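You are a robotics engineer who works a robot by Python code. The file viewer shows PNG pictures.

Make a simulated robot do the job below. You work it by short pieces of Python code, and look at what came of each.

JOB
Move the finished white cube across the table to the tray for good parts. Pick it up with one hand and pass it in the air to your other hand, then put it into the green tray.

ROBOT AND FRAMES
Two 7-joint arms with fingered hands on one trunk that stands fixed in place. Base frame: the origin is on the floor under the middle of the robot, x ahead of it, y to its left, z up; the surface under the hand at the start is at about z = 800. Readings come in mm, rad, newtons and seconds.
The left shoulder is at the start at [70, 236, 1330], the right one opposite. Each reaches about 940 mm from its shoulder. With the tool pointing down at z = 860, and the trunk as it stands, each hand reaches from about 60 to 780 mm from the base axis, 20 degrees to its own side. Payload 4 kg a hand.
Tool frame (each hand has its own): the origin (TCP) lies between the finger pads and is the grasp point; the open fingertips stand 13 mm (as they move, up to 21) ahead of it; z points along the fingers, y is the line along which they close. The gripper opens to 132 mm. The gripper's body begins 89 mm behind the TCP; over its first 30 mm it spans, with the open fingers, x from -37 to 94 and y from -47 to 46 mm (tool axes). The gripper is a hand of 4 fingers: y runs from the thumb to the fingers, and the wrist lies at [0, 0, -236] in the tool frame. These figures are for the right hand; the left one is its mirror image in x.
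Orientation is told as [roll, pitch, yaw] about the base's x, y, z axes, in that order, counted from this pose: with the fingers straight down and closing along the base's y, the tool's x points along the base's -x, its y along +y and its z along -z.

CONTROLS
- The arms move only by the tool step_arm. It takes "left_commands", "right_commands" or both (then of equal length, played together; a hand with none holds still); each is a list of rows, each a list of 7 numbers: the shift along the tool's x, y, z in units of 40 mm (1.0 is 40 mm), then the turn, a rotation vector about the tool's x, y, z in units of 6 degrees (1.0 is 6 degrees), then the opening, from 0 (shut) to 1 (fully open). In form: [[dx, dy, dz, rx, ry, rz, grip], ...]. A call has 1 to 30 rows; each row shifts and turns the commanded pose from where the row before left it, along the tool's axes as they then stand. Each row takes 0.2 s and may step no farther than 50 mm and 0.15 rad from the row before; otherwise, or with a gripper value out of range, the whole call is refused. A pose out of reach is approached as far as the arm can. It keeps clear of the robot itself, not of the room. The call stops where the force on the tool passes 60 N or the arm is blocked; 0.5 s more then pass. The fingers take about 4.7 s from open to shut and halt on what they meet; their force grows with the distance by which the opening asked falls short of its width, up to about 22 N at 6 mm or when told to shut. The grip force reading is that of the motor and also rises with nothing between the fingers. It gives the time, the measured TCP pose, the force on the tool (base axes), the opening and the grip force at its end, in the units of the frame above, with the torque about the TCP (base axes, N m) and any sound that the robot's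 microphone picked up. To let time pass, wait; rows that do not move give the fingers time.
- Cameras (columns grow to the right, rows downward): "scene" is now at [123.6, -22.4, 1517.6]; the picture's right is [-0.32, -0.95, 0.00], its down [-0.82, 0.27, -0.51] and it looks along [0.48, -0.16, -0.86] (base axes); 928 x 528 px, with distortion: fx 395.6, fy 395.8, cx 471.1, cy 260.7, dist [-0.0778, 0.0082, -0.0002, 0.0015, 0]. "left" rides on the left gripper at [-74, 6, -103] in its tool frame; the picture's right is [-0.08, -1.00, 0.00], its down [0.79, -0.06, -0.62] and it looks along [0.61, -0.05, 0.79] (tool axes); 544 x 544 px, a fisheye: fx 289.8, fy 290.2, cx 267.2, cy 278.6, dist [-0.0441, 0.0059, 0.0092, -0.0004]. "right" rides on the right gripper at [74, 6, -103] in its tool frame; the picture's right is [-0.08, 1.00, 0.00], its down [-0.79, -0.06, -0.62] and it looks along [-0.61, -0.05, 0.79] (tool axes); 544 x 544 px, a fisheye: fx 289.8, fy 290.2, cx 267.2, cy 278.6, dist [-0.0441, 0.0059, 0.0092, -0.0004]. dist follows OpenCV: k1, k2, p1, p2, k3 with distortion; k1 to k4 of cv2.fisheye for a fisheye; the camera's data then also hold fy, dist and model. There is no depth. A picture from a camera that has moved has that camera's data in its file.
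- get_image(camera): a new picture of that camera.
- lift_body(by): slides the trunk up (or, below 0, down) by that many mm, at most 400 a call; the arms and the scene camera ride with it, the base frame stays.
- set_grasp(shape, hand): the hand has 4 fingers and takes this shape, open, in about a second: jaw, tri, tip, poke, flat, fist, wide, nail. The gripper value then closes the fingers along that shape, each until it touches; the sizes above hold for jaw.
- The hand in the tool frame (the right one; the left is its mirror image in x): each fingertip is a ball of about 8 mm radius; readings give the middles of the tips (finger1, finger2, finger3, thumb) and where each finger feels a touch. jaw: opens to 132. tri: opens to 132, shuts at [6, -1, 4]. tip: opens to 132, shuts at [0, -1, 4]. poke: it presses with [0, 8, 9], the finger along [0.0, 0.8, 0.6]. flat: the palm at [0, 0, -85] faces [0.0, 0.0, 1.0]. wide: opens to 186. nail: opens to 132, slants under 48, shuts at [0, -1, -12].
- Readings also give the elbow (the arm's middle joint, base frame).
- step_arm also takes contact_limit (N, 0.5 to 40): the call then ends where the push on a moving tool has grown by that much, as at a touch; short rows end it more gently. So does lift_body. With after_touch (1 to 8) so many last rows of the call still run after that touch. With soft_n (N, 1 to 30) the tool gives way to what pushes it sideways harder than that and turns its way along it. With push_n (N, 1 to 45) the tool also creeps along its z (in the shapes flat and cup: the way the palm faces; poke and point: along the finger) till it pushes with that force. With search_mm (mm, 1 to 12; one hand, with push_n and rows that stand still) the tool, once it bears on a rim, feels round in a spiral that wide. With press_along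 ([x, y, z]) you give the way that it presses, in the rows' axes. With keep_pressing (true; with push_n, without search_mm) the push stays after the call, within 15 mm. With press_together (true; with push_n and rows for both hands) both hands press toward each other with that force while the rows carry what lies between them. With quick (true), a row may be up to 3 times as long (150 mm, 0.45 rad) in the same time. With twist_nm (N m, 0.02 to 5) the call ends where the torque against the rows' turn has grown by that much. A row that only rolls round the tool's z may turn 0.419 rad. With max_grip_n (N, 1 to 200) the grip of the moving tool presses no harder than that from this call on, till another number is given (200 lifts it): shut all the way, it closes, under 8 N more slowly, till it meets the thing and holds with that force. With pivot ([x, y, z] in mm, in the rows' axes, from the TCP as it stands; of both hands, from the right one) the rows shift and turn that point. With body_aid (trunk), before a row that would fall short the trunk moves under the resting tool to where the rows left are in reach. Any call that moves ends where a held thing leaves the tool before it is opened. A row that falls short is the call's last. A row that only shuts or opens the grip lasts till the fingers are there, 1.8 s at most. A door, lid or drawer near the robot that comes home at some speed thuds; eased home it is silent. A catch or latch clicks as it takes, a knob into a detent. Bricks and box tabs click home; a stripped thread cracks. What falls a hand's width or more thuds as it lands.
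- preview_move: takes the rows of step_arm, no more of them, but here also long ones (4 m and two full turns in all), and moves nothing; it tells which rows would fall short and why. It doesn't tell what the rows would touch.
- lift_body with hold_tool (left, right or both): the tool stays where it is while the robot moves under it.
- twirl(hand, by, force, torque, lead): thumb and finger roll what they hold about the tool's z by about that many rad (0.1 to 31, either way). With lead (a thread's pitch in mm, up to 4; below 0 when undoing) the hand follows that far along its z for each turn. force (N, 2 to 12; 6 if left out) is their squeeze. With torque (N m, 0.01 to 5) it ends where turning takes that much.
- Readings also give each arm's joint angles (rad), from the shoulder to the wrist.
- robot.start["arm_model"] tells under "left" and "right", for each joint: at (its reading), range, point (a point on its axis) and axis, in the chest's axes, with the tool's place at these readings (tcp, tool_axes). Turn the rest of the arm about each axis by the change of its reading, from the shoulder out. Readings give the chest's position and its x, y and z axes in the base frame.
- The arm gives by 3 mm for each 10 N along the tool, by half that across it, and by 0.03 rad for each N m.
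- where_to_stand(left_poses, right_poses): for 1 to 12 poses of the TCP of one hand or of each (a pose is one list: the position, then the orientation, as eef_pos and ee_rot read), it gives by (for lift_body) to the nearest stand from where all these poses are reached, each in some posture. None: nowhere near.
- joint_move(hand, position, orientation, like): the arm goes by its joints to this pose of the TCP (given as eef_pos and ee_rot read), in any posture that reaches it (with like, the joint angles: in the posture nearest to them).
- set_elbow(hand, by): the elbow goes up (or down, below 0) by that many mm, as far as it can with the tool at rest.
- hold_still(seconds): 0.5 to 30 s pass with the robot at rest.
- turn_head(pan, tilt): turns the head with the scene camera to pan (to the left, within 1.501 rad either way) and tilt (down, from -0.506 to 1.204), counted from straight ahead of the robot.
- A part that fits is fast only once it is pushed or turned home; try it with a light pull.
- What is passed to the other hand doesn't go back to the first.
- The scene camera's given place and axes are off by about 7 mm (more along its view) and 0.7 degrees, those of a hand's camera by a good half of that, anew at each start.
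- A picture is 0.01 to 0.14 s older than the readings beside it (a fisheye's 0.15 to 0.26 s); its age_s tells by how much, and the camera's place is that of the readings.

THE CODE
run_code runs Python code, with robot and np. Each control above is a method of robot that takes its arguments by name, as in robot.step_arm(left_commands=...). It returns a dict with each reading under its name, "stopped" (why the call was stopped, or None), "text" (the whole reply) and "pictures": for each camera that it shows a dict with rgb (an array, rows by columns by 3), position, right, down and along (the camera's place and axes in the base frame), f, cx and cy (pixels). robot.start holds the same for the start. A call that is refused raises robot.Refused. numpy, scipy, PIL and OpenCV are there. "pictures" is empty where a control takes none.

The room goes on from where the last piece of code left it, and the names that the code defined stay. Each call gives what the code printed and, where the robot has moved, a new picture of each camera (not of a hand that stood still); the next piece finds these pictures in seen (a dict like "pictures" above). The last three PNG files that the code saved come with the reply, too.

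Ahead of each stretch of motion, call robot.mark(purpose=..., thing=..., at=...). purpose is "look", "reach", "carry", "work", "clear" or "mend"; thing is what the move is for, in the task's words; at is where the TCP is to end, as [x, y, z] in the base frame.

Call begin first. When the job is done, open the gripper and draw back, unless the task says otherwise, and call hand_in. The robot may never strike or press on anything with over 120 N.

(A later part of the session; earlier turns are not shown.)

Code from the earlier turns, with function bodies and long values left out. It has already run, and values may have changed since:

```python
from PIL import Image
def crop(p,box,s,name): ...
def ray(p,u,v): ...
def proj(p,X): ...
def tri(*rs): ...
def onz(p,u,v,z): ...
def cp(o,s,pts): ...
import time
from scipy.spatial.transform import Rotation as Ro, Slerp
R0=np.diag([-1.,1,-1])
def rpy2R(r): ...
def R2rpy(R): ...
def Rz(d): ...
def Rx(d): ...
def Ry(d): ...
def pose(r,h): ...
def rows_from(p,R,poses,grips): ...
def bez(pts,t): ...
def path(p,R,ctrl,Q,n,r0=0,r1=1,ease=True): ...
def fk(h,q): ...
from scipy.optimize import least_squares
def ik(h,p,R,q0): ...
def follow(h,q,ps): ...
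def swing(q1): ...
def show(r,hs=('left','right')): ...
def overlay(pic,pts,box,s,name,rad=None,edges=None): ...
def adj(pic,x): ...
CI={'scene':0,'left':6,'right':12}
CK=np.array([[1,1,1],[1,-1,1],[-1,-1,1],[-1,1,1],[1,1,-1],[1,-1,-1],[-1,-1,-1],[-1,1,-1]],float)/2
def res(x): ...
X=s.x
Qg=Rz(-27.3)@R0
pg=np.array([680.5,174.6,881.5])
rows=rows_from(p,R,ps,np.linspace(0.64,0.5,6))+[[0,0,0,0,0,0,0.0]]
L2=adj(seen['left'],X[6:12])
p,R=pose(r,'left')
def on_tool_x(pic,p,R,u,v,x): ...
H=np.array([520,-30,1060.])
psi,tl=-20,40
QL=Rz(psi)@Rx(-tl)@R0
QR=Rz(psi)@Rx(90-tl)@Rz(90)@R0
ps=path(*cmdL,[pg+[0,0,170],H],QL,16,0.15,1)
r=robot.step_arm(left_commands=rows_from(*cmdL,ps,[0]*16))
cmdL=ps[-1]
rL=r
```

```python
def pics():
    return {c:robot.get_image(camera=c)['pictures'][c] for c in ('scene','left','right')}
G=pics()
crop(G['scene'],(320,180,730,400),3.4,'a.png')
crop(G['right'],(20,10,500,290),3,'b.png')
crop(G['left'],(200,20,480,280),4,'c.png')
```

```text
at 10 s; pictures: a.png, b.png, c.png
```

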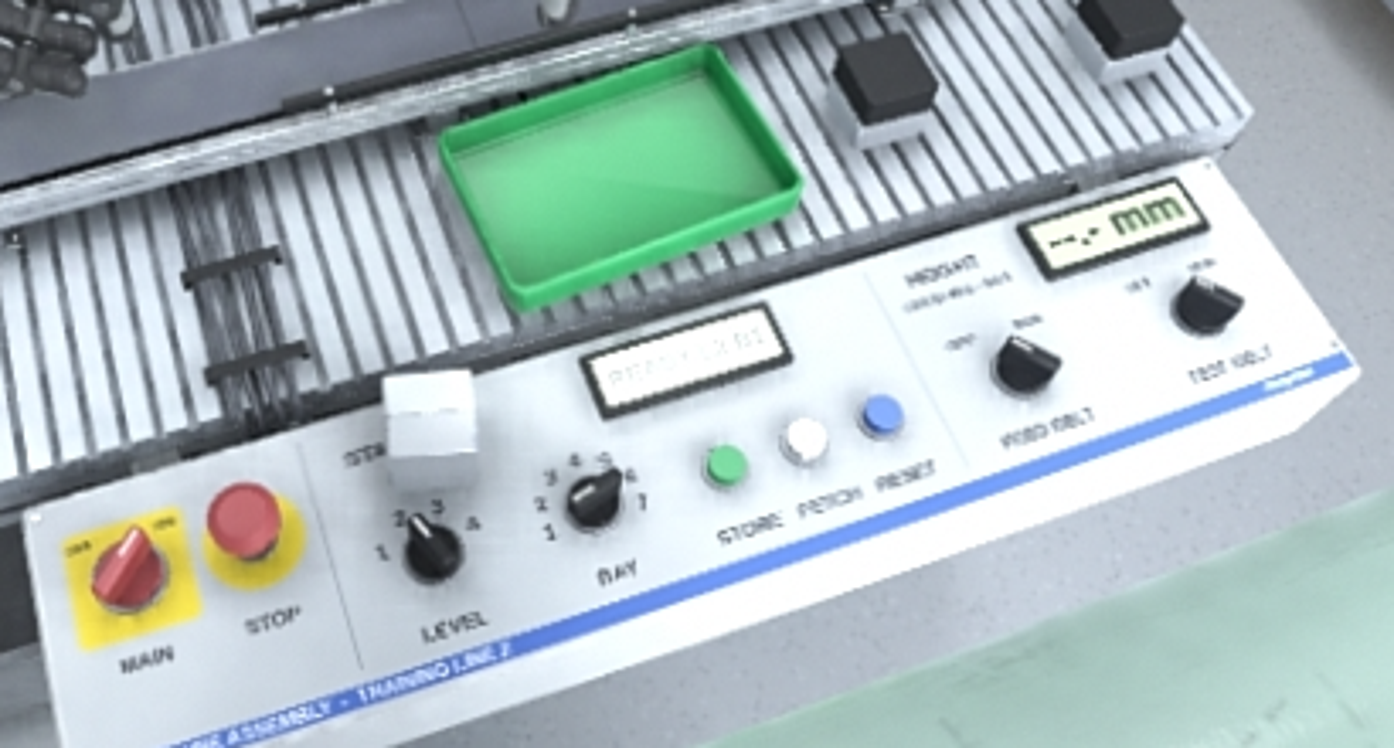

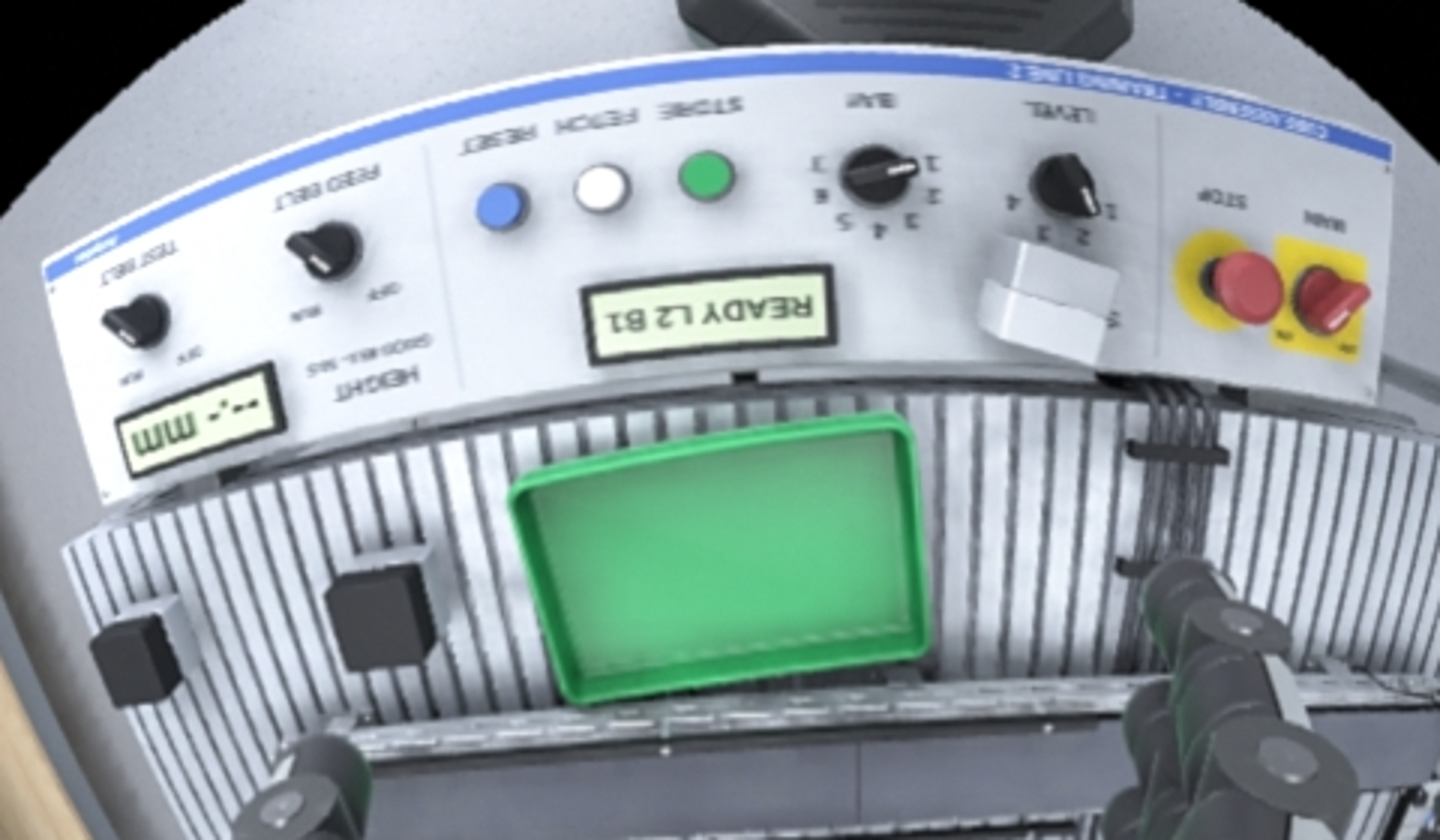

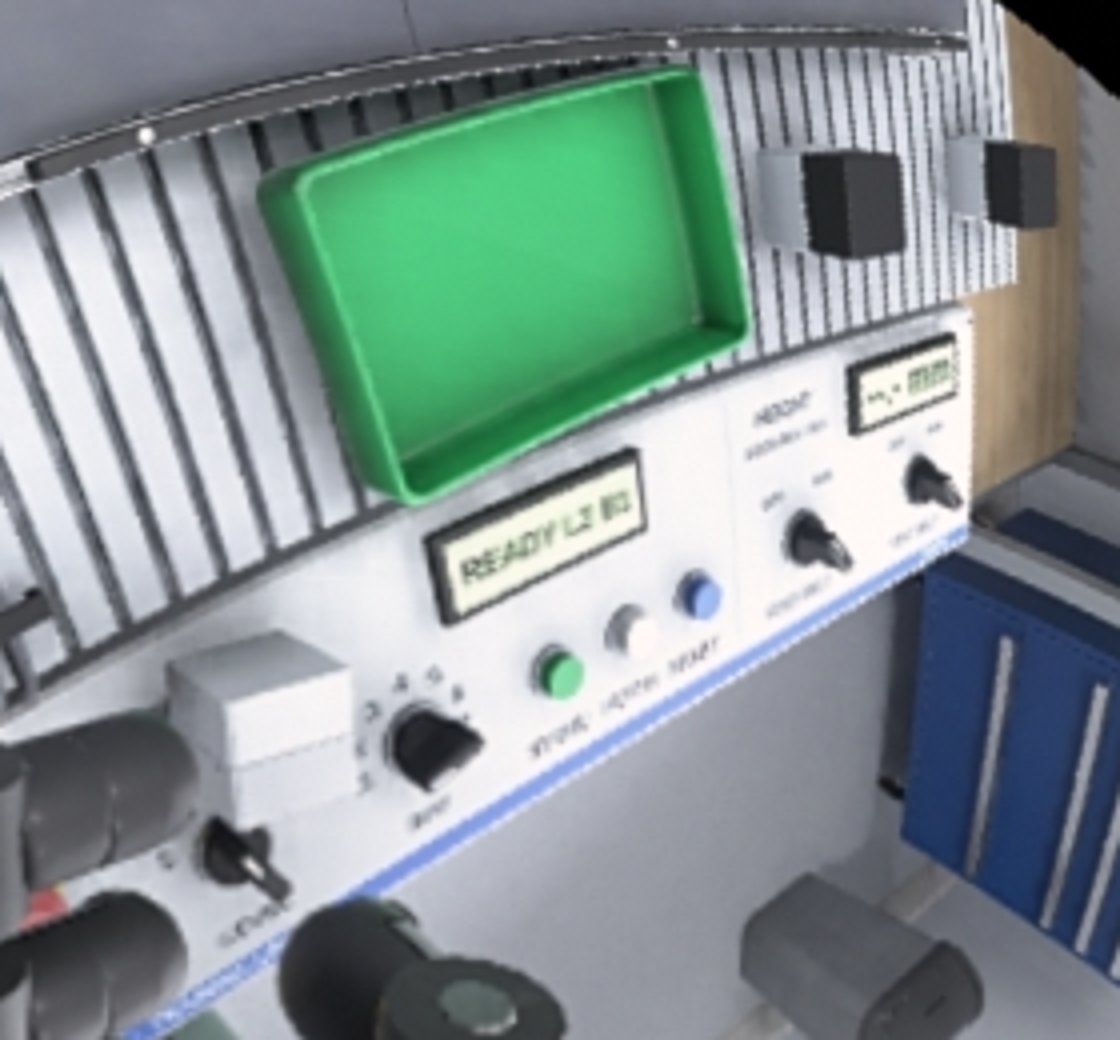

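```python
def A(G): return {c:adj(G[c],X[CI[c]:CI[c]+6]) for c in G}
G2=pics()
def cr(p,box,s): 
    im=Image.fromarray(p['rgb']).crop(box);return np.array(im.resize((int(im.width*s),int(im.height*s)),Image.BICUBIC))
def enh(a,lo=110,hi=255): return np.clip((a.astype(float)-lo)/(hi-lo)*255,0,255).astype(np.uint8)
Image.fromarray(np.hstack([enh(cr(g['scene'],(420,265,470,320),12)) for g in (G,G2)])).save('a.png')
Image.fromarray(np.hstack([enh(cr(g['right'],(335,75,405,145),10),100,230) for g in (G,G2)])).save('b.png')
Image.fromarray(np.hstack([enh(cr(g['left'],(230,165,300,240),10),90,230) for g in (G,G2)])).save('c.png')
g=A(G)
s2=cp((320,180),3.4,[(438,133),(718,41),(806,188),(517,298)]);r2=cp((20,10),3,[(932,655),(568,708),(507,487),(914,421)]);l2=cp((200,20),4,[(293,172),(697,65),(750,335),(410,508)])
TR=np.array([tri(ray(g['scene'],*a),ray(g['right'],*b),ray(g['left'],*c))[0] for a,b,c in zip(s2,r2,l2)])
print(TR,TR.mean(0),TR.mean(0)-X[23:].reshape(-1,3).mean(0))
for n,a,b in [('panel far-left screw',(35,517),(1370,392)),('far-right screw',(1208,166),(105,495)),('near-right screw',(1334,344),(52,290)),('level knob top',(425,530),(1085,192)),('stop',(243,518),(1250,288)),('bay',(600,490),(895,168)),('green',(726,465),(708,175)),('4',(474,524),(1013,203))]:
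    print(n,tri(ray(g['scene'],*cp((320,180),3.4,[a])[0]),ray(g['right'],*cp((20,10),3,[b])[0])))
```

```text
[[ 623.319 -138.288  830.603]
 [ 639.699 -334.956  828.203]
 [ 514.324 -343.717  827.18 ]
 [ 496.628 -148.914  829.254]] [ 568.492 -241.469  828.81 ] [  0.21  -57.265   2.431]
panel far-left screw (array([466.114, 152.622, 788.028]), [0.7, 0.7])
far-right screw (array([ 471.722, -639.707,  774.562]), [0.3, 0.3])
near-right screw (array([ 325.182, -637.361,  778.131]), [0.6, 0.6])
level knob top (array([379.394, -57.606, 815.083]), [0.7, 0.7])
stop (array([416.53 ,  35.669, 817.584]), [0.3, 0.3])
bay (array([ 371.993, -152.677,  819.527]), [2.9, 2.9])
green (array([ 371.543, -234.334,  790.728]), [0.5, 0.5])
4 (array([386.423, -85.631, 784.036]), [0.8, 0.8])
at 10 s; pictures: a.png, b.png, c.png
```

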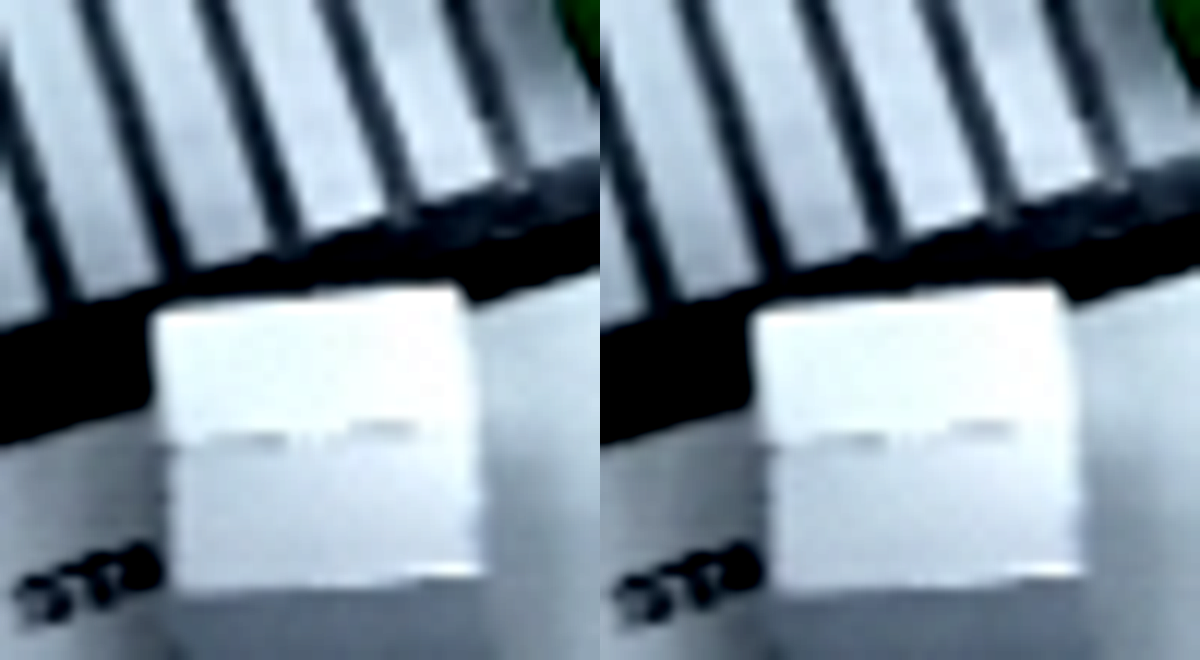

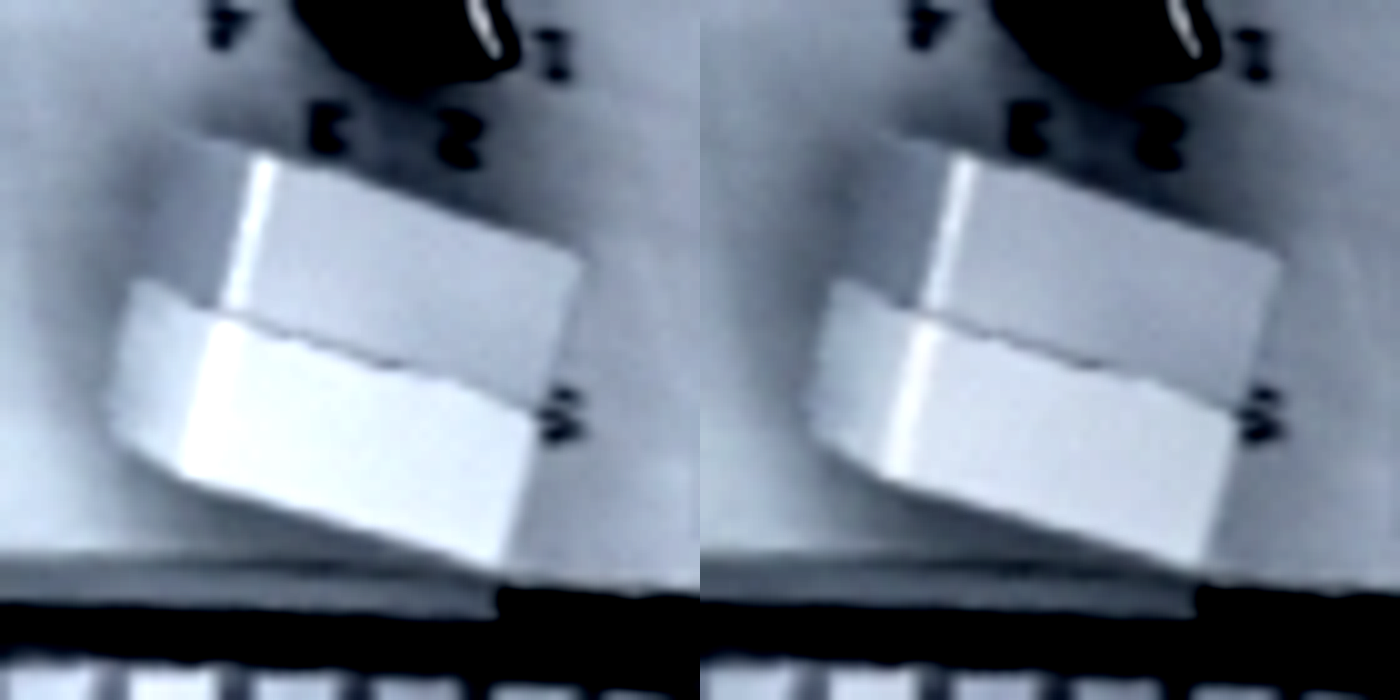

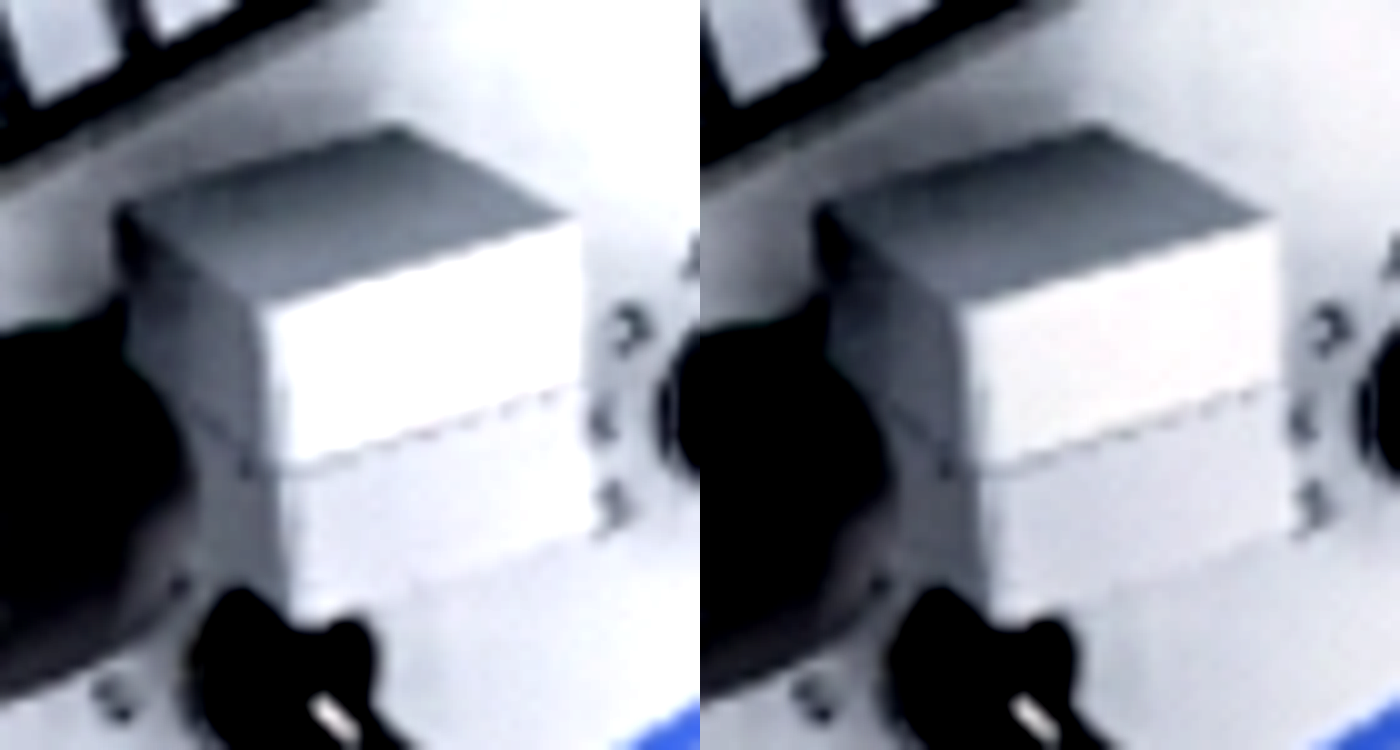

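```python
def fitcube(obs,x0,full=False,size=None):
    def f(x):
        Rm=Ro.from_rotvec(np.radians([x[5],x[6],0])).as_matrix()@Rz(x[3]) if full else Rz(x[3])
        C=x[:3]+(CK*x[4])@Rm.T
        o=[(proj(pic,C[ix])-uv).ravel() for pic,ix,uv in obs]
        if size: o.append([(x[4]-size)*3])
        return np.concatenate(o)
    s=least_squares(f,x0);return s.x,np.sqrt((s.fun**2).mean())
ob=[(g['scene'],[0,1,2,3],cp((420,265),12,[(150,312),(462,283),(487,576),(172,595)])),
    (g['right'],[0,1,2,3],cp((335,75),10,[(503,570),(185,478),(260,155),(585,262)])),
    (g['left'],[0,1,2,3,4,5],cp((230,165),10,[(265,310),(583,212),(597,530),(292,625),(112,205),(402,120)]))]
print(fitcube(ob,[440,-60,808,-15,49]));print(fitcube(ob,[440,-60,808,-15,49,0,0],True))
for n,a,b in [('clamp R',(305,347),(1130,447)),('clamp L',(208,375),(1228,457)),('clamp2 R',(277,252),(1118,565))]:
    print(n,tri(ray(g['scene'],*cp((320,180),3.4,[a])[0]),ray(g['right'],*cp((20,10),3,[b])[0])))
rr=robot.get_image(camera='scene');print(rr['text'])
for W in ([460,-300,1160],[450,-280,1190],[460,-260,1170]):
  for seed in ([0.9,1.2,-.9,2.1,-.8,.3,0],[1.2,1.2,-1.3,2.1,-.5,.3,0]):
    q,e=ik('right',np.array(W,float),QR,np.array(seed));print(W,q,round(e,2),swing(q),fk('right',q)[2][3])
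```

```text
(array([436.222, -79.14 , 813.99 , -13.056,  48.789]), np.float64(0.5151508479490811))
(array([435.688, -79.485, 813.707, -12.918,  48.944,  -0.945,   1.443]), np.float64(0.46840918501071765))
clamp R (array([516.037, -22.78 , 801.768]), [1.1, 1.1])
clamp L (array([514.727,  36.859, 806.605]), [0.2, 0.2])
clamp2 R (array([586.972, -22.245, 800.174]), [1.4, 1.4])
taken
[460, -300, 1160] [ 0.951  1.632 -0.849  2.073 -0.901  0.623 -0.494] 0.01 (np.float64(115.17971837746285), np.float64(1123.0482314766537), np.float64(330.0499153045523), array([ 448.817, -411.975, 1184.249])) [  83.779 -584.048 1346.534]
[460, -300, 1160] [ 1.293  1.619 -1.171  2.07  -0.934  0.616 -0.503] 0.01 (np.float64(145.44881530033223), np.float64(1123.0482314766537), np.float64(398.4495659843334), array([ 439.472, -440.018, 1193.253])) [  84.929 -584.246 1339.412]
[450, -280, 1190] [ 1.002  1.636 -0.799  2.143 -0.927  0.625 -0.391] 0.01 (np.float64(118.64203768973603), np.float64(1123.0482314766537), np.float64(321.6793142663353), array([ 448.392, -398.301, 1198.035])) [  81.38  -583.985 1349.604]
[450, -280, 1190] [ 1.343  1.621 -1.12   2.141 -0.962  0.618 -0.399] 0.01 (np.float64(148.0680047386516), np.float64(1123.0482314766537), np.float64(388.05827079035146), array([ 436.585, -426.785, 1203.311])) [  83.379 -584.24  1341.923]
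[460, -260, 1170] [ 0.98   1.574 -0.82   2.153 -0.909  0.545 -0.381] 0.01 (np.float64(139.05095774858165), np.float64(1123.0482314766537), np.float64(337.5921079949798), array([ 452.379, -397.939, 1185.362])) [  99.81  -583.336 1336.708]
[460, -260, 1170] [ 1.33   1.574 -1.168  2.153 -0.911  0.545 -0.382] 0.01 (np.float64(167.7085698075846), np.float64(1123.0482314766537), np.float64(403.4542809173707), array([ 441.228, -425.421, 1189.735])) [  99.843 -583.341 1336.307]
at 10 s; pictures: none, as the robot has not moved
```

```python
H=np.array([545,-30,965.])
for W in ([500,-300,1100],[490,-290,1080],[510,-290,1070],[520,-300,1060]):
  for seed in ([0.5,1.2,-.6,2.1,-.8,.3,0],[0.9,1.2,-1.,2.1,-.5,.3,0]):
    W=np.array(W,float);q,e=ik('right',W,QR,np.array(seed));print(W,q,round(e,2),np.array(swing(q)[:3]),fk('right',q)[2][3])
    print('    ',follow('right',q,path(W,QR,[H-QR[:,2]*150,H],QR,10)))
cmdL=pose(rL,'left')
Qt=Rz(0)@R0;t0=np.array([560.5,-139,823.]);t1=t0+[6,67,0]
pg=np.array([436,-79,816.]);Qg=Rz(-13)@R0
psA=path(*cmdL,[[560.5,-139,1000],t0],Qt,14,0,.7)
psB=path(t0,Qt,[t1],Qt,4)
psC=path(t1,Qt,[t1+[0,0,110],pg+[0,0,130],pg],Qg,8)
psD=path(pg,Qg,[pg+[0,0,120],H],QL,4,.2,1)
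print(robot.preview_move(left_commands=rows_from(*cmdL,psA+psB+psC+psD,[0.3]*30))['text'])
q=np.array(rL['left_joint angles'])
for ps in (psA,psB,psC,psD):
    q,w=follow('left',q,ps);print(q,round(w,2),fk('left',q)[2][3:6])
```

```text
[ 500. -300. 1100.] [ 0.616  1.439 -0.577  1.913 -0.989  0.515 -0.65 ] 0.02 [ 130.682 1100.003  345.268] [ 127.577 -577.97  1294.983]
     (array([ 0.698,  0.734, -0.88 ,  1.826, -0.923, -0.165, -0.623]), np.float64(0.0020737133184812453))
[ 500. -300. 1100.] [ 0.98   1.484 -0.996  1.922 -0.9    0.541 -0.62 ] 0.02 [ 159.49  1099.991  407.022] [ 126.228 -579.653 1313.729]
     (array([ 0.898,  0.82 , -1.182,  1.847, -0.736, -0.091, -0.528]), np.float64(0.0016554352834964772))
[ 490. -290. 1080.] [ 0.546  1.463 -0.592  1.959 -0.899  0.488 -0.637] 0.01 [ 133.344 1080.014  336.268] [ 120.606 -579.345 1297.66 ]
     (array([ 0.7  ,  0.735, -0.882,  1.827, -0.921, -0.164, -0.623]), np.float64(0.002305318200389736))
[ 490. -290. 1080.] [ 0.929  1.5   -1.019  1.966 -0.825  0.506 -0.612] 0.01 [ 164.729 1080.001  404.852] [ 120.827 -580.48  1313.43 ]
     (array([ 0.899,  0.82 , -1.183,  1.847, -0.735, -0.091, -0.527]), np.float64(0.0016193726922773604))
[ 510. -290. 1070.] [ 0.619  1.374 -0.629  1.876 -0.978  0.46  -0.691] 0.02 [ 157.284 1070.014  383.969] [ 140.396 -572.957 1275.699]
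     (array([ 0.704,  0.738, -0.889,  1.827, -0.917, -0.162, -0.62 ]), np.float64(0.0019037002006200643))
[ 510. -290. 1070.] [ 0.964  1.433 -1.049  1.889 -0.857  0.497 -0.647] 0.01 [ 181.488 1070.002  436.472] [ 140.258 -576.186 1301.15 ]
     (array([ 0.91 ,  0.823, -1.199,  1.848, -0.726, -0.088, -0.523]), np.float64(0.001622363725355657))
[ 520. -300. 1060.] [ 0.648  1.344 -0.66   1.808 -1.006  0.468 -0.745] 0.02 [ 166.597 1060.017  409.908] [ 148.082 -570.042 1268.781]
     (array([ 0.708,  0.74 , -0.896,  1.828, -0.912, -0.16 , -0.618]), np.float64(0.0018978473022592927))
[ 520. -300. 1060.] [ 0.977  1.406 -1.074  1.825 -0.871  0.512 -0.693] 0.02 [ 187.802 1060.004  455.395] [ 147.981 -574.032 1296.283]
     (array([ 0.917,  0.825, -1.208,  1.848, -0.72 , -0.086, -0.52 ]), np.float64(0.00180811451281421))
left hand would fall short: row 11, 12, 13, 14, 15 (row 11: the arm would meet the other arm; short by 16.0 mm and 0.0 rad; another posture of the arm reaches the last pose; with body_aid the robot looks for a place from which the rows are in reach)
left fingertips at the last pose, as now bent (base frame): [[570.0, -33.0, 954.0], [548.0, -25.0, 954.0], [527.0, -17.0, 953.0], [543.0, -41.0, 969.0]]
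[ 0.956 -0.381 -0.681  0.417 -1.068 -1.162 -2.982] 1.53 [array([ 341.249,   87.404, 1169.232]), array([ 566.82 ,  -62.228, 1090.465]), array([ 555.763, -133.618, 1059.844])]
[ 0.916 -0.242 -0.665  0.579 -1.299 -1.171 -2.833] 0.01 [array([ 348.724,  133.141, 1148.043]), array([ 588.513,   -3.206, 1089.839]), array([ 566.554,  -72.063, 1059.299])]
[ 0.365 -0.34  -0.382  1.149 -1.446 -1.762 -2.982] 6.87 [array([ 212.641,  108.306, 1039.208]), array([ 460.577,  -24.72 , 1021.656]), array([ 433.569,  -97.301, 1034.264])]
[ 1.168  0.351 -1.201  1.212 -1.347  0.206 -2.72 ] 5.36 [array([ 383.629,  326.925, 1209.527]), array([ 603.713,  150.809, 1214.321]), array([ 596.847,  112.697, 1146.082])]
at 10 s; pictures: scene, left
```

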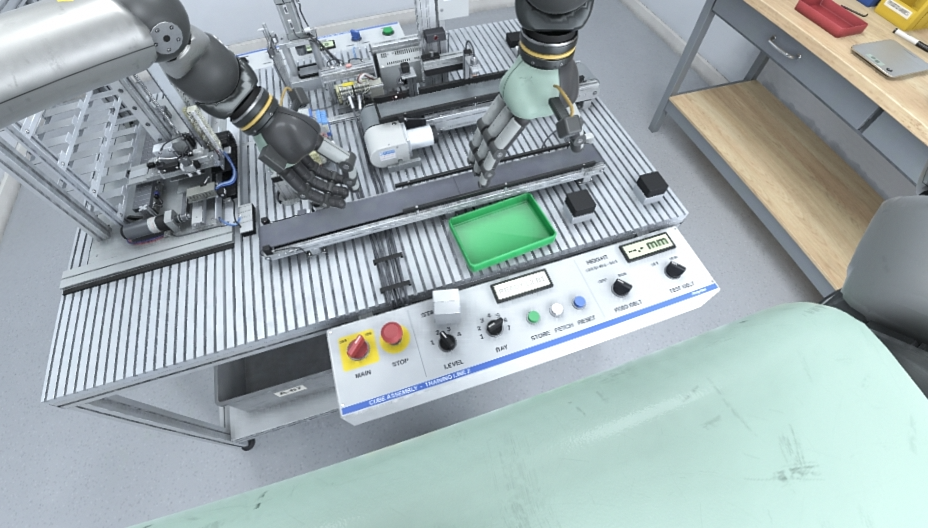

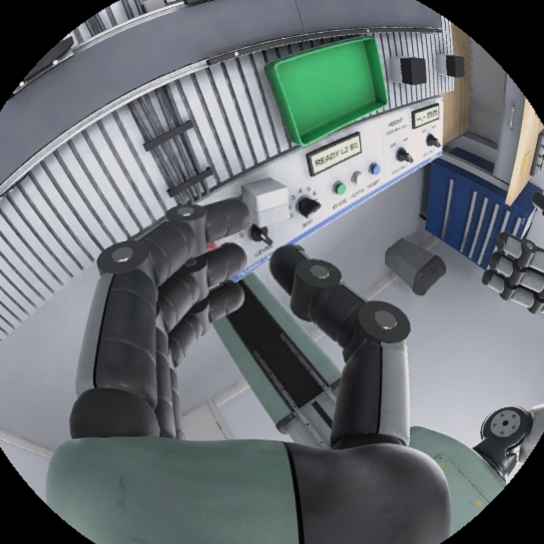

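```python
G=pics()
time.sleep(1.0)
G2=pics()
Image.fromarray(np.hstack([enh(cr(g_['scene'],(420,275,480,360),10),60) for g_ in (G,G2)])).save('a.png')
Image.fromarray(np.hstack([enh(cr(g_['right'],(325,55,395,130),10),70,240) for g_ in (G,G2)])).save('b.png')
Image.fromarray(np.hstack([enh(cr(g_['left'],(230,170,300,250),10),70,240) for g_ in (G,G2)])).save('c.png')
print(robot.get_image(camera='scene').keys())
```

```text
dict_keys(['stopped', 'text', 'taken', 'pictures'])
at 10 s; pictures: a.png, b.png, c.png
```

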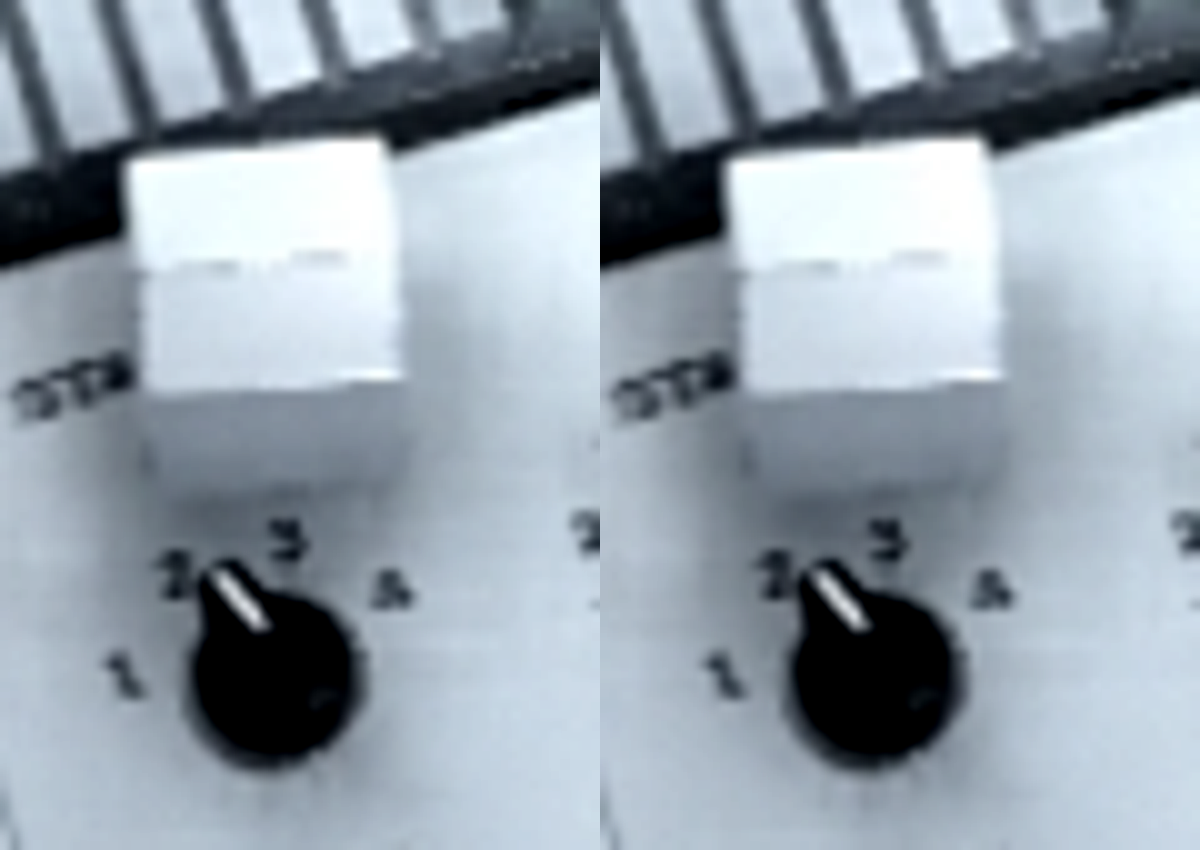

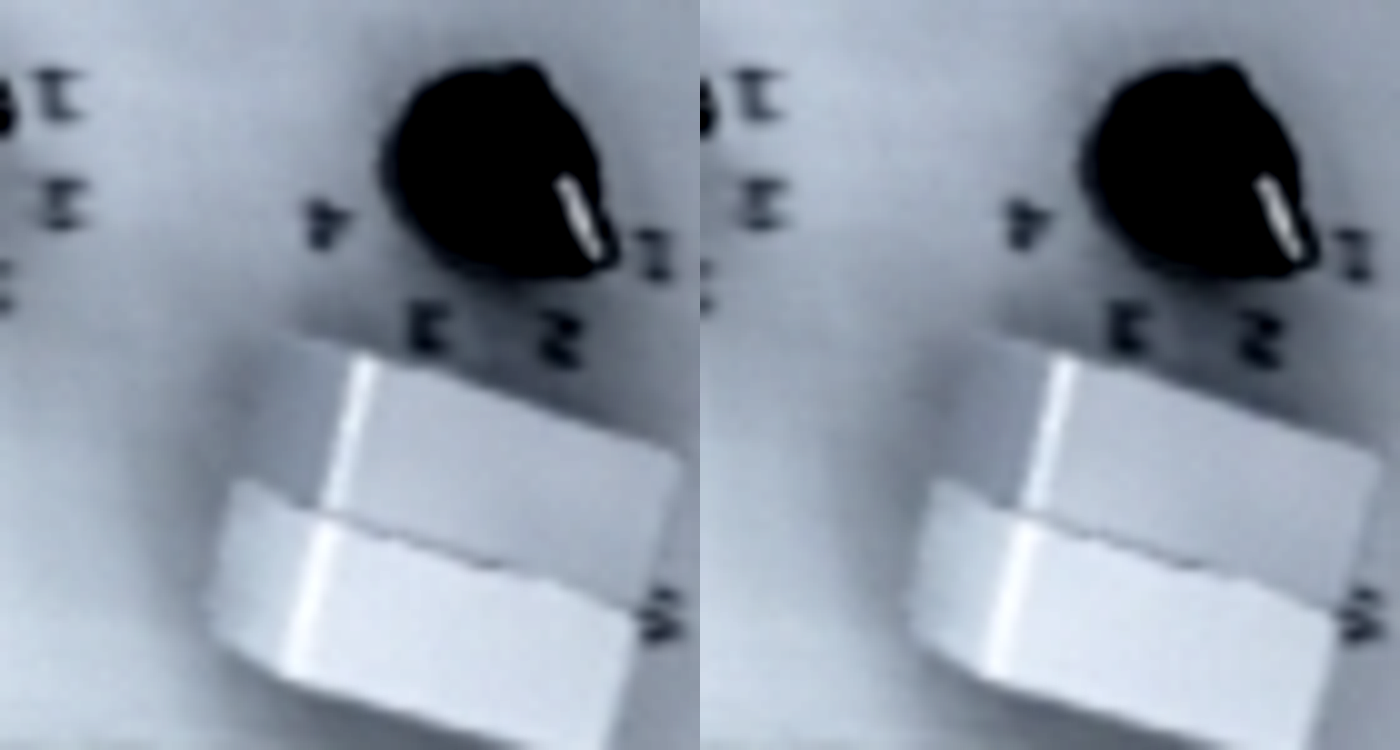

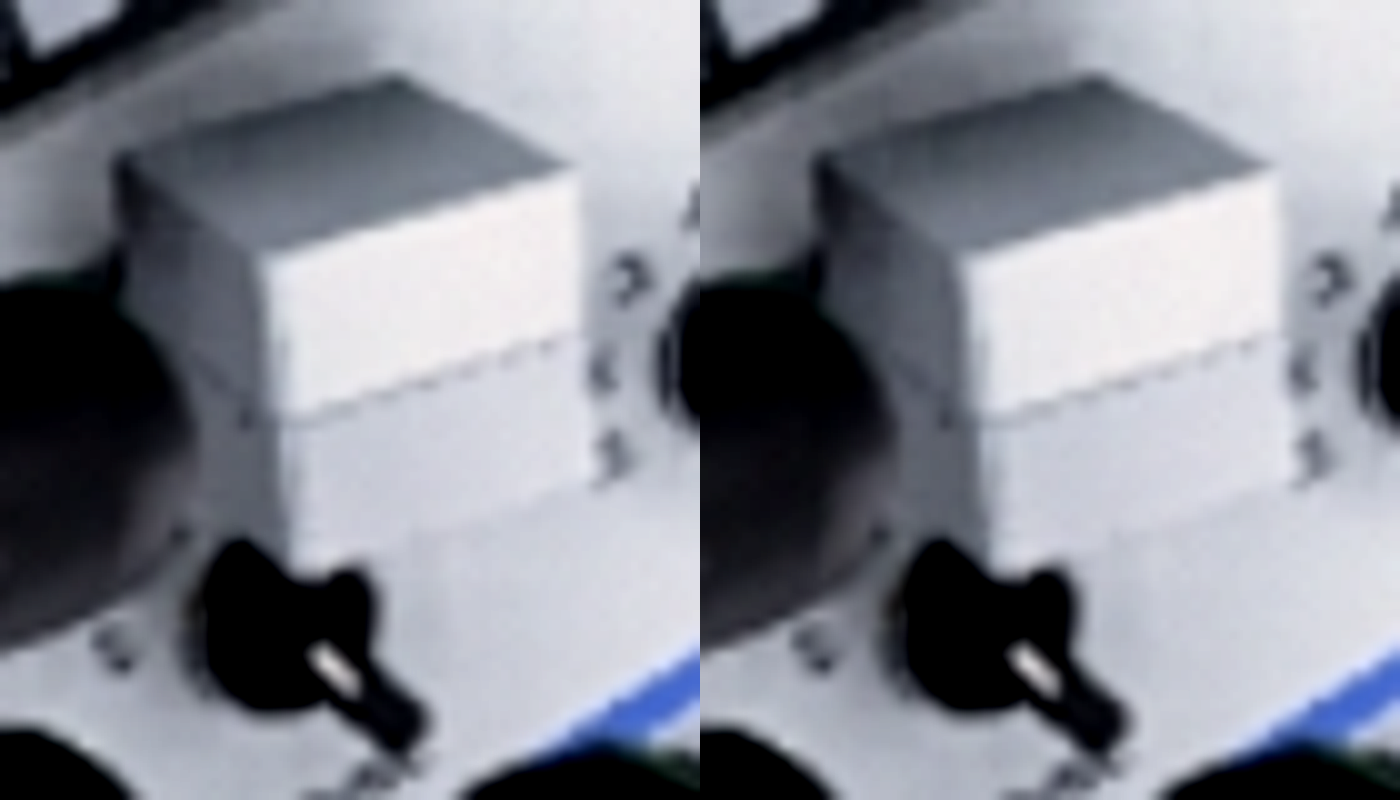

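```python
W=np.array([505,-295,1075.])
qW,e=ik('right',W,QR,np.array([0.6,1.2,-.7,2.1,-.8,.3,0]));print(qW,e,swing(qW))
robot.mark(purpose='mend',thing='white cube',at=W.tolist())
r=robot.joint_move(hand='right',position=W.tolist(),orientation=R2rpy(QR).tolist(),like=qW.tolist());show(r);rR=r
```

```text
[ 0.675  1.419 -0.707  1.892 -0.937  0.489 -0.674] 0.013548442754900518 (np.float64(152.90670191497674), np.float64(1075.013413531984), np.float64(380.65009398007646), array([ 476.725, -423.904, 1152.156]))
stopped None clock 13.6
clock: 13.6
left_eef_pos: [565.2, 30.2, 1056.1]
left_ee_rot: [-0.522, -0.012, -0.379]
left_contact_force: [0.4, 0.5, 0.2]
left_torque: [-0.04, 0.0, 0.0]
left_grip_width: 0.0
left_finger_force: 2.9
left_shape: jaw
left_fingertips: [[-22.8, 3.8, 4.8], [0.0, 8.7, 6.3], [22.8, 4.1, 3.7], [0.0, -6.4, 3.8]]
left_joint angles: [1.772, 0.457, -1.894, 1.457, -0.988, 0.606, -2.382]
left_elbow: [391.6, 362.3, 1383.5]
right_eef_pos: [506.6, -296.3, 1073.8]
right_ee_rot: [-0.001, -0.874, 1.223]
right_contact_force: [-0.2, 0.3, 0.8]
right_torque: [0.01, 0.03, -0.01]
right_grip_width: 131.9
right_finger_force: 0.0
right_shape: jaw
right_fingertips: [[22.4, 73.6, 5.4], [0.2, 73.7, 5.3], [-23.0, 74.5, 4.7], [0.1, -75.4, 3.9]]
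right_joint angles: [0.656, 1.428, -0.689, 1.904, -0.927, 0.489, -0.67]
right_elbow: [132.1, -576.5, 1295.0]
trunk travel left (down, up): [-810.0, 130.0]
chest position: [5.5, -3.3, 1331.2]
chest axes: [[1.0, 0.0, -0.0035], [0.0, 1.0, 0.0013], [0.0035, -0.0013, 1.0]]
head pan, tilt: [-0.323, 1.035]
at 14 s; pictures: scene, right, left
```

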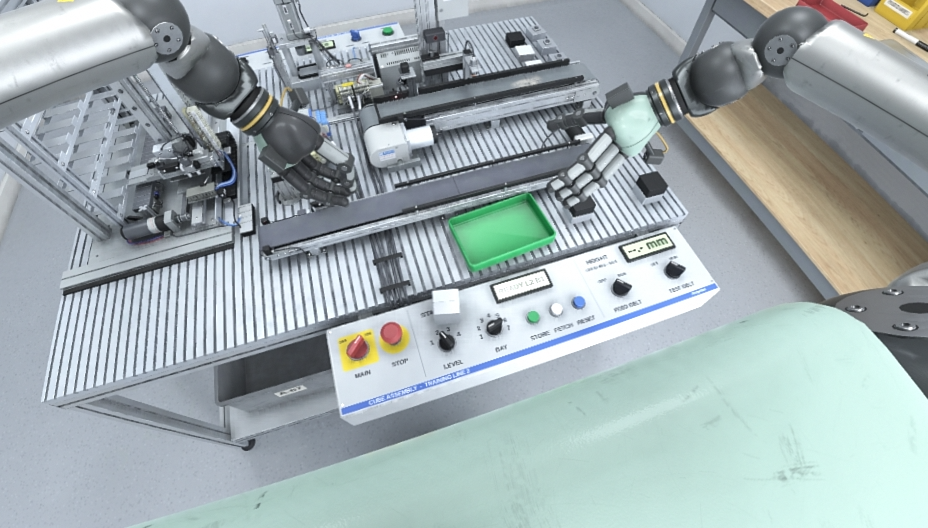

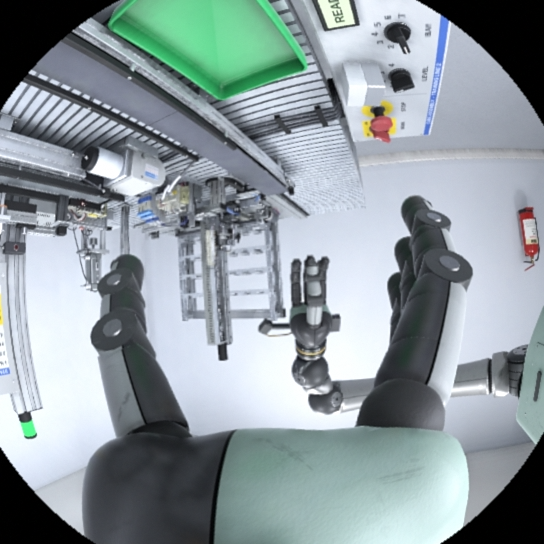

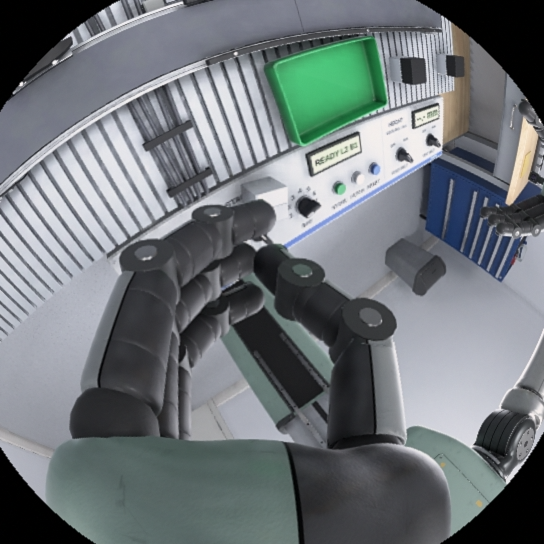

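```python
G=dict(seen);g=A(G)
Image.fromarray(np.hstack([enh(cr(G['scene'],(420,275,480,360),12),60),cr(G['scene'],(490,10,550,95),12)])).save('a.png')
Image.fromarray(enh(cr(G['right'],(330,45,425,125),12),40,240)).save('b.png')
Image.fromarray(enh(cr(G['left'],(230,165,300,235),12),40,240)).save('c.png')
```

```text
at 14 s; pictures: a.png, b.png, c.png
```

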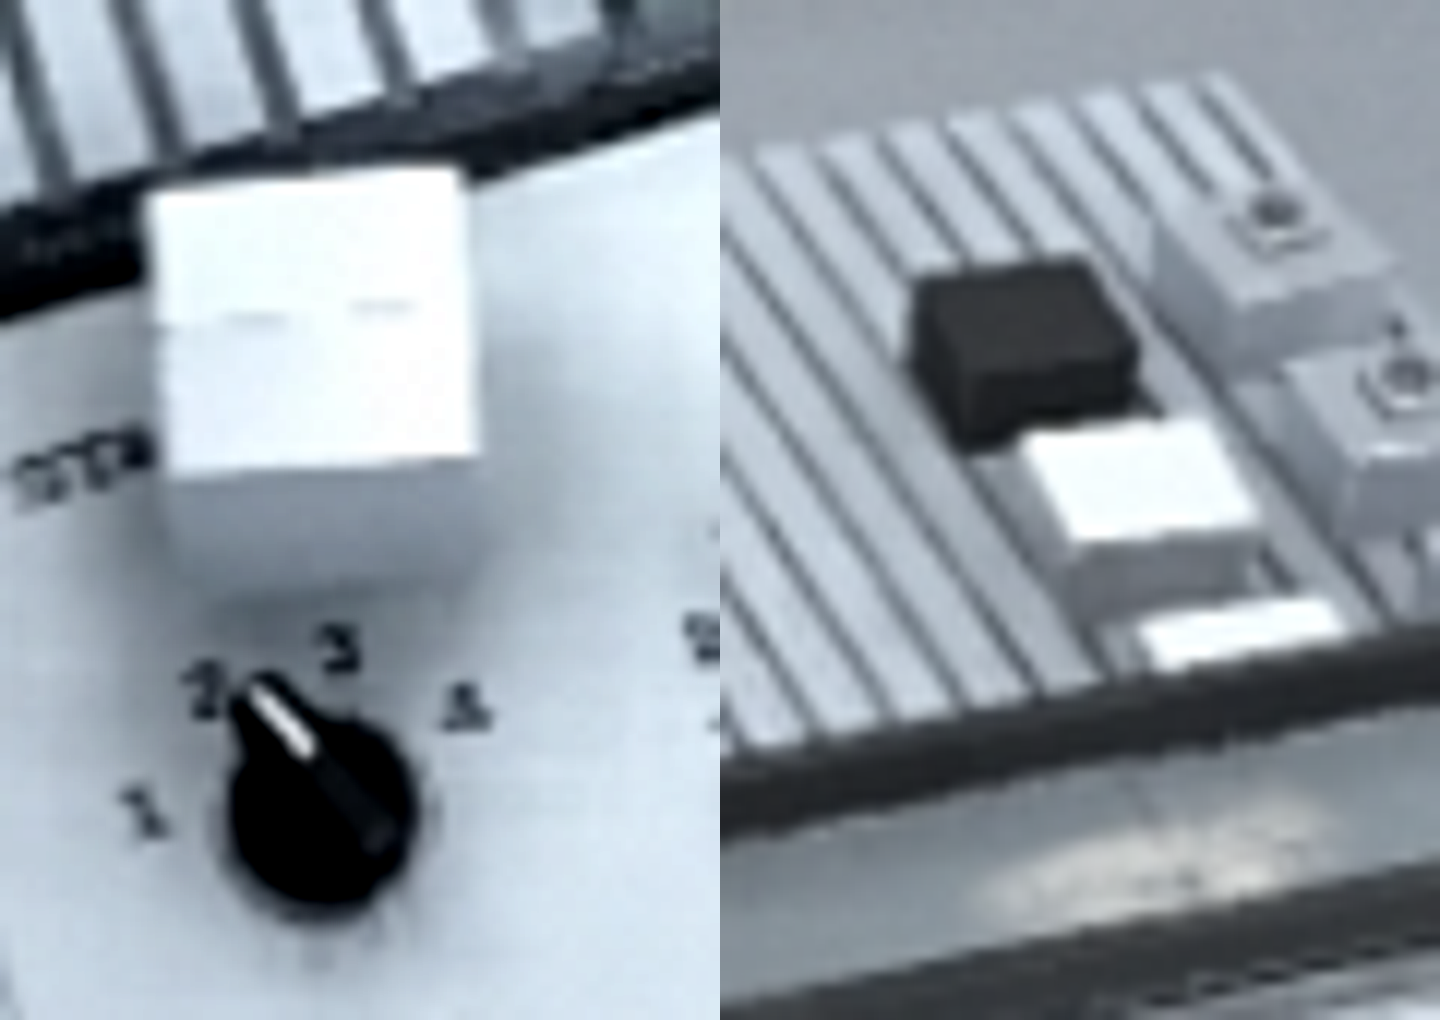

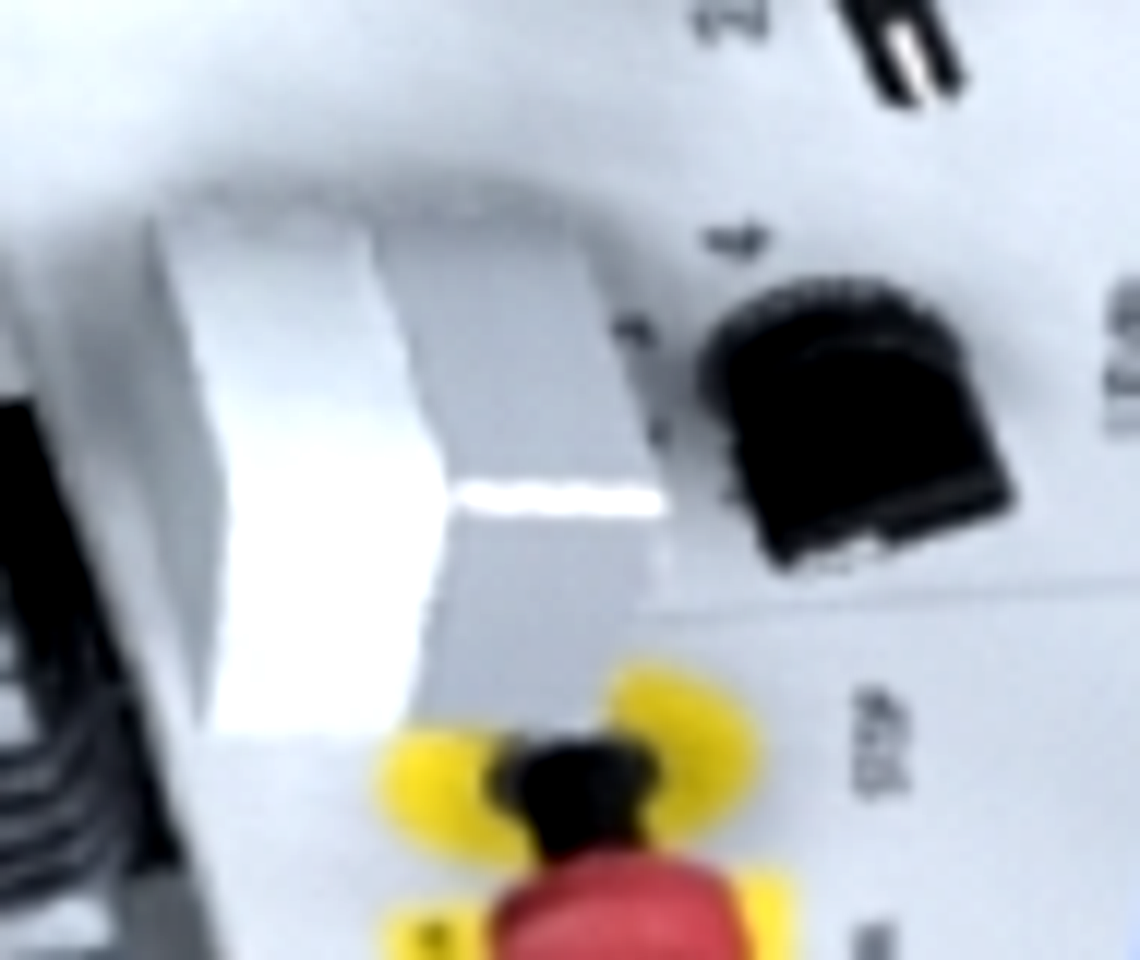

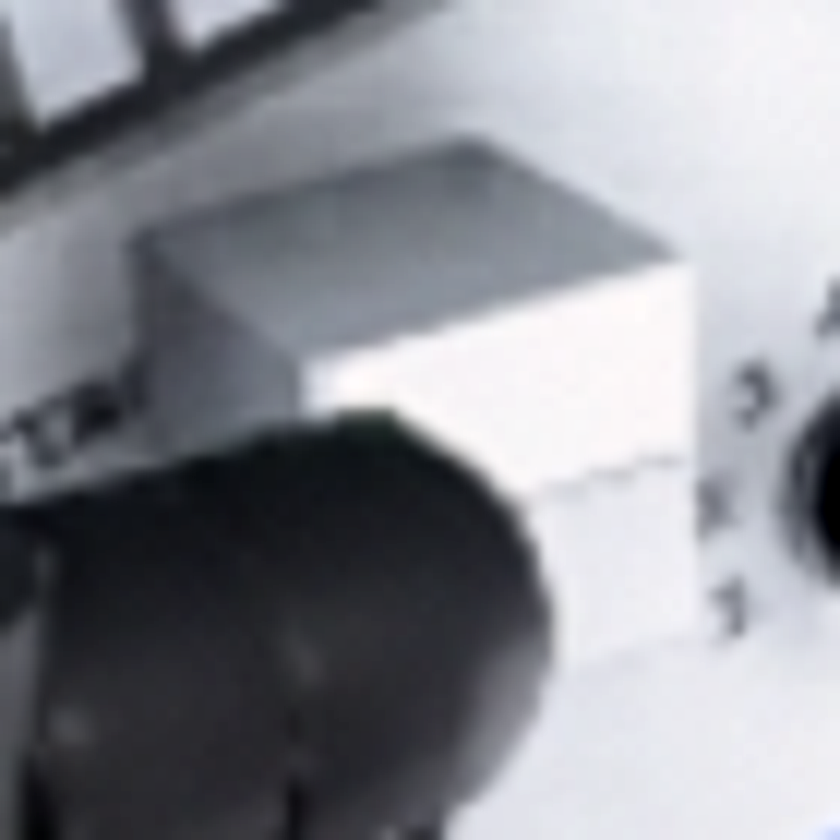

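```python
ob2=[(g['scene'],[0,1,2,3],cp((420,275),12,[(150,192),(462,163),(484,456),(170,476)])),
    (g['right'],[0,1,2,5],cp((330,45),12,[(203,738),(230,475),(668,503),(150,205)])),
    (g['left'],[0,1,2,4,5],cp((230,165),12,[(300,362),(694,252),(706,632),(128,238),(472,132)]))]
print(fitcube(ob2,[440,-60,808,-15,49]),fitcube(ob+ob2,[440,-60,808,-15,49]))
cmdL=pose(rL,'left')
for yaw in (-13,):
    Qg=Rz(yaw)@R0
    psC=path(*cmdL,[pg+[0,0,190],pg+[0,0,80]],Qg,12,0,.85)+path(pg+[0,0,80],Qg,[pg],Qg,4)
    psD=path(pg,Qg,[pg+[0,0,120],H],QL,8,.2,1)
    print(robot.preview_move(left_commands=rows_from(*cmdL,psC+psD,[0.3]*24))['text'])
    q=np.array(rL['left_joint angles'])
    for ps in (psC,psD):
        q,w=follow('left',q,ps);print(q,round(w,2),fk('left',q)[2][3:6])
```

```text
(array([436.975, -80.189, 814.236, -12.844,  49.045]), np.float64(0.867420048866321)) (array([436.6  , -79.582, 814.041, -12.956,  49.   ]), np.float64(0.764474780710943))
every row is in reach
left fingertips at the last pose, as now bent (base frame): [[568.0, -39.0, 960.0], [547.0, -27.0, 955.0], [525.0, -22.0, 960.0], [544.0, -36.0, 967.0]]
[ 1.462 -0.141 -2.126  1.395 -1.022 -0.016 -1.806] 0.0 [array([ 406.186,  159.753, 1277.526]), array([ 437.246,  -78.937, 1130.767]), array([ 435.953,  -78.958, 1052.315])]
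[ 1.555  0.395 -1.937  1.381 -0.717  0.585 -2.33 ] 0.0 [array([ 401.62 ,  341.438, 1314.413]), array([ 573.924,  141.515, 1215.327]), array([ 596.894,  112.727, 1146.045])]
at 14 s; pictures: scene
```

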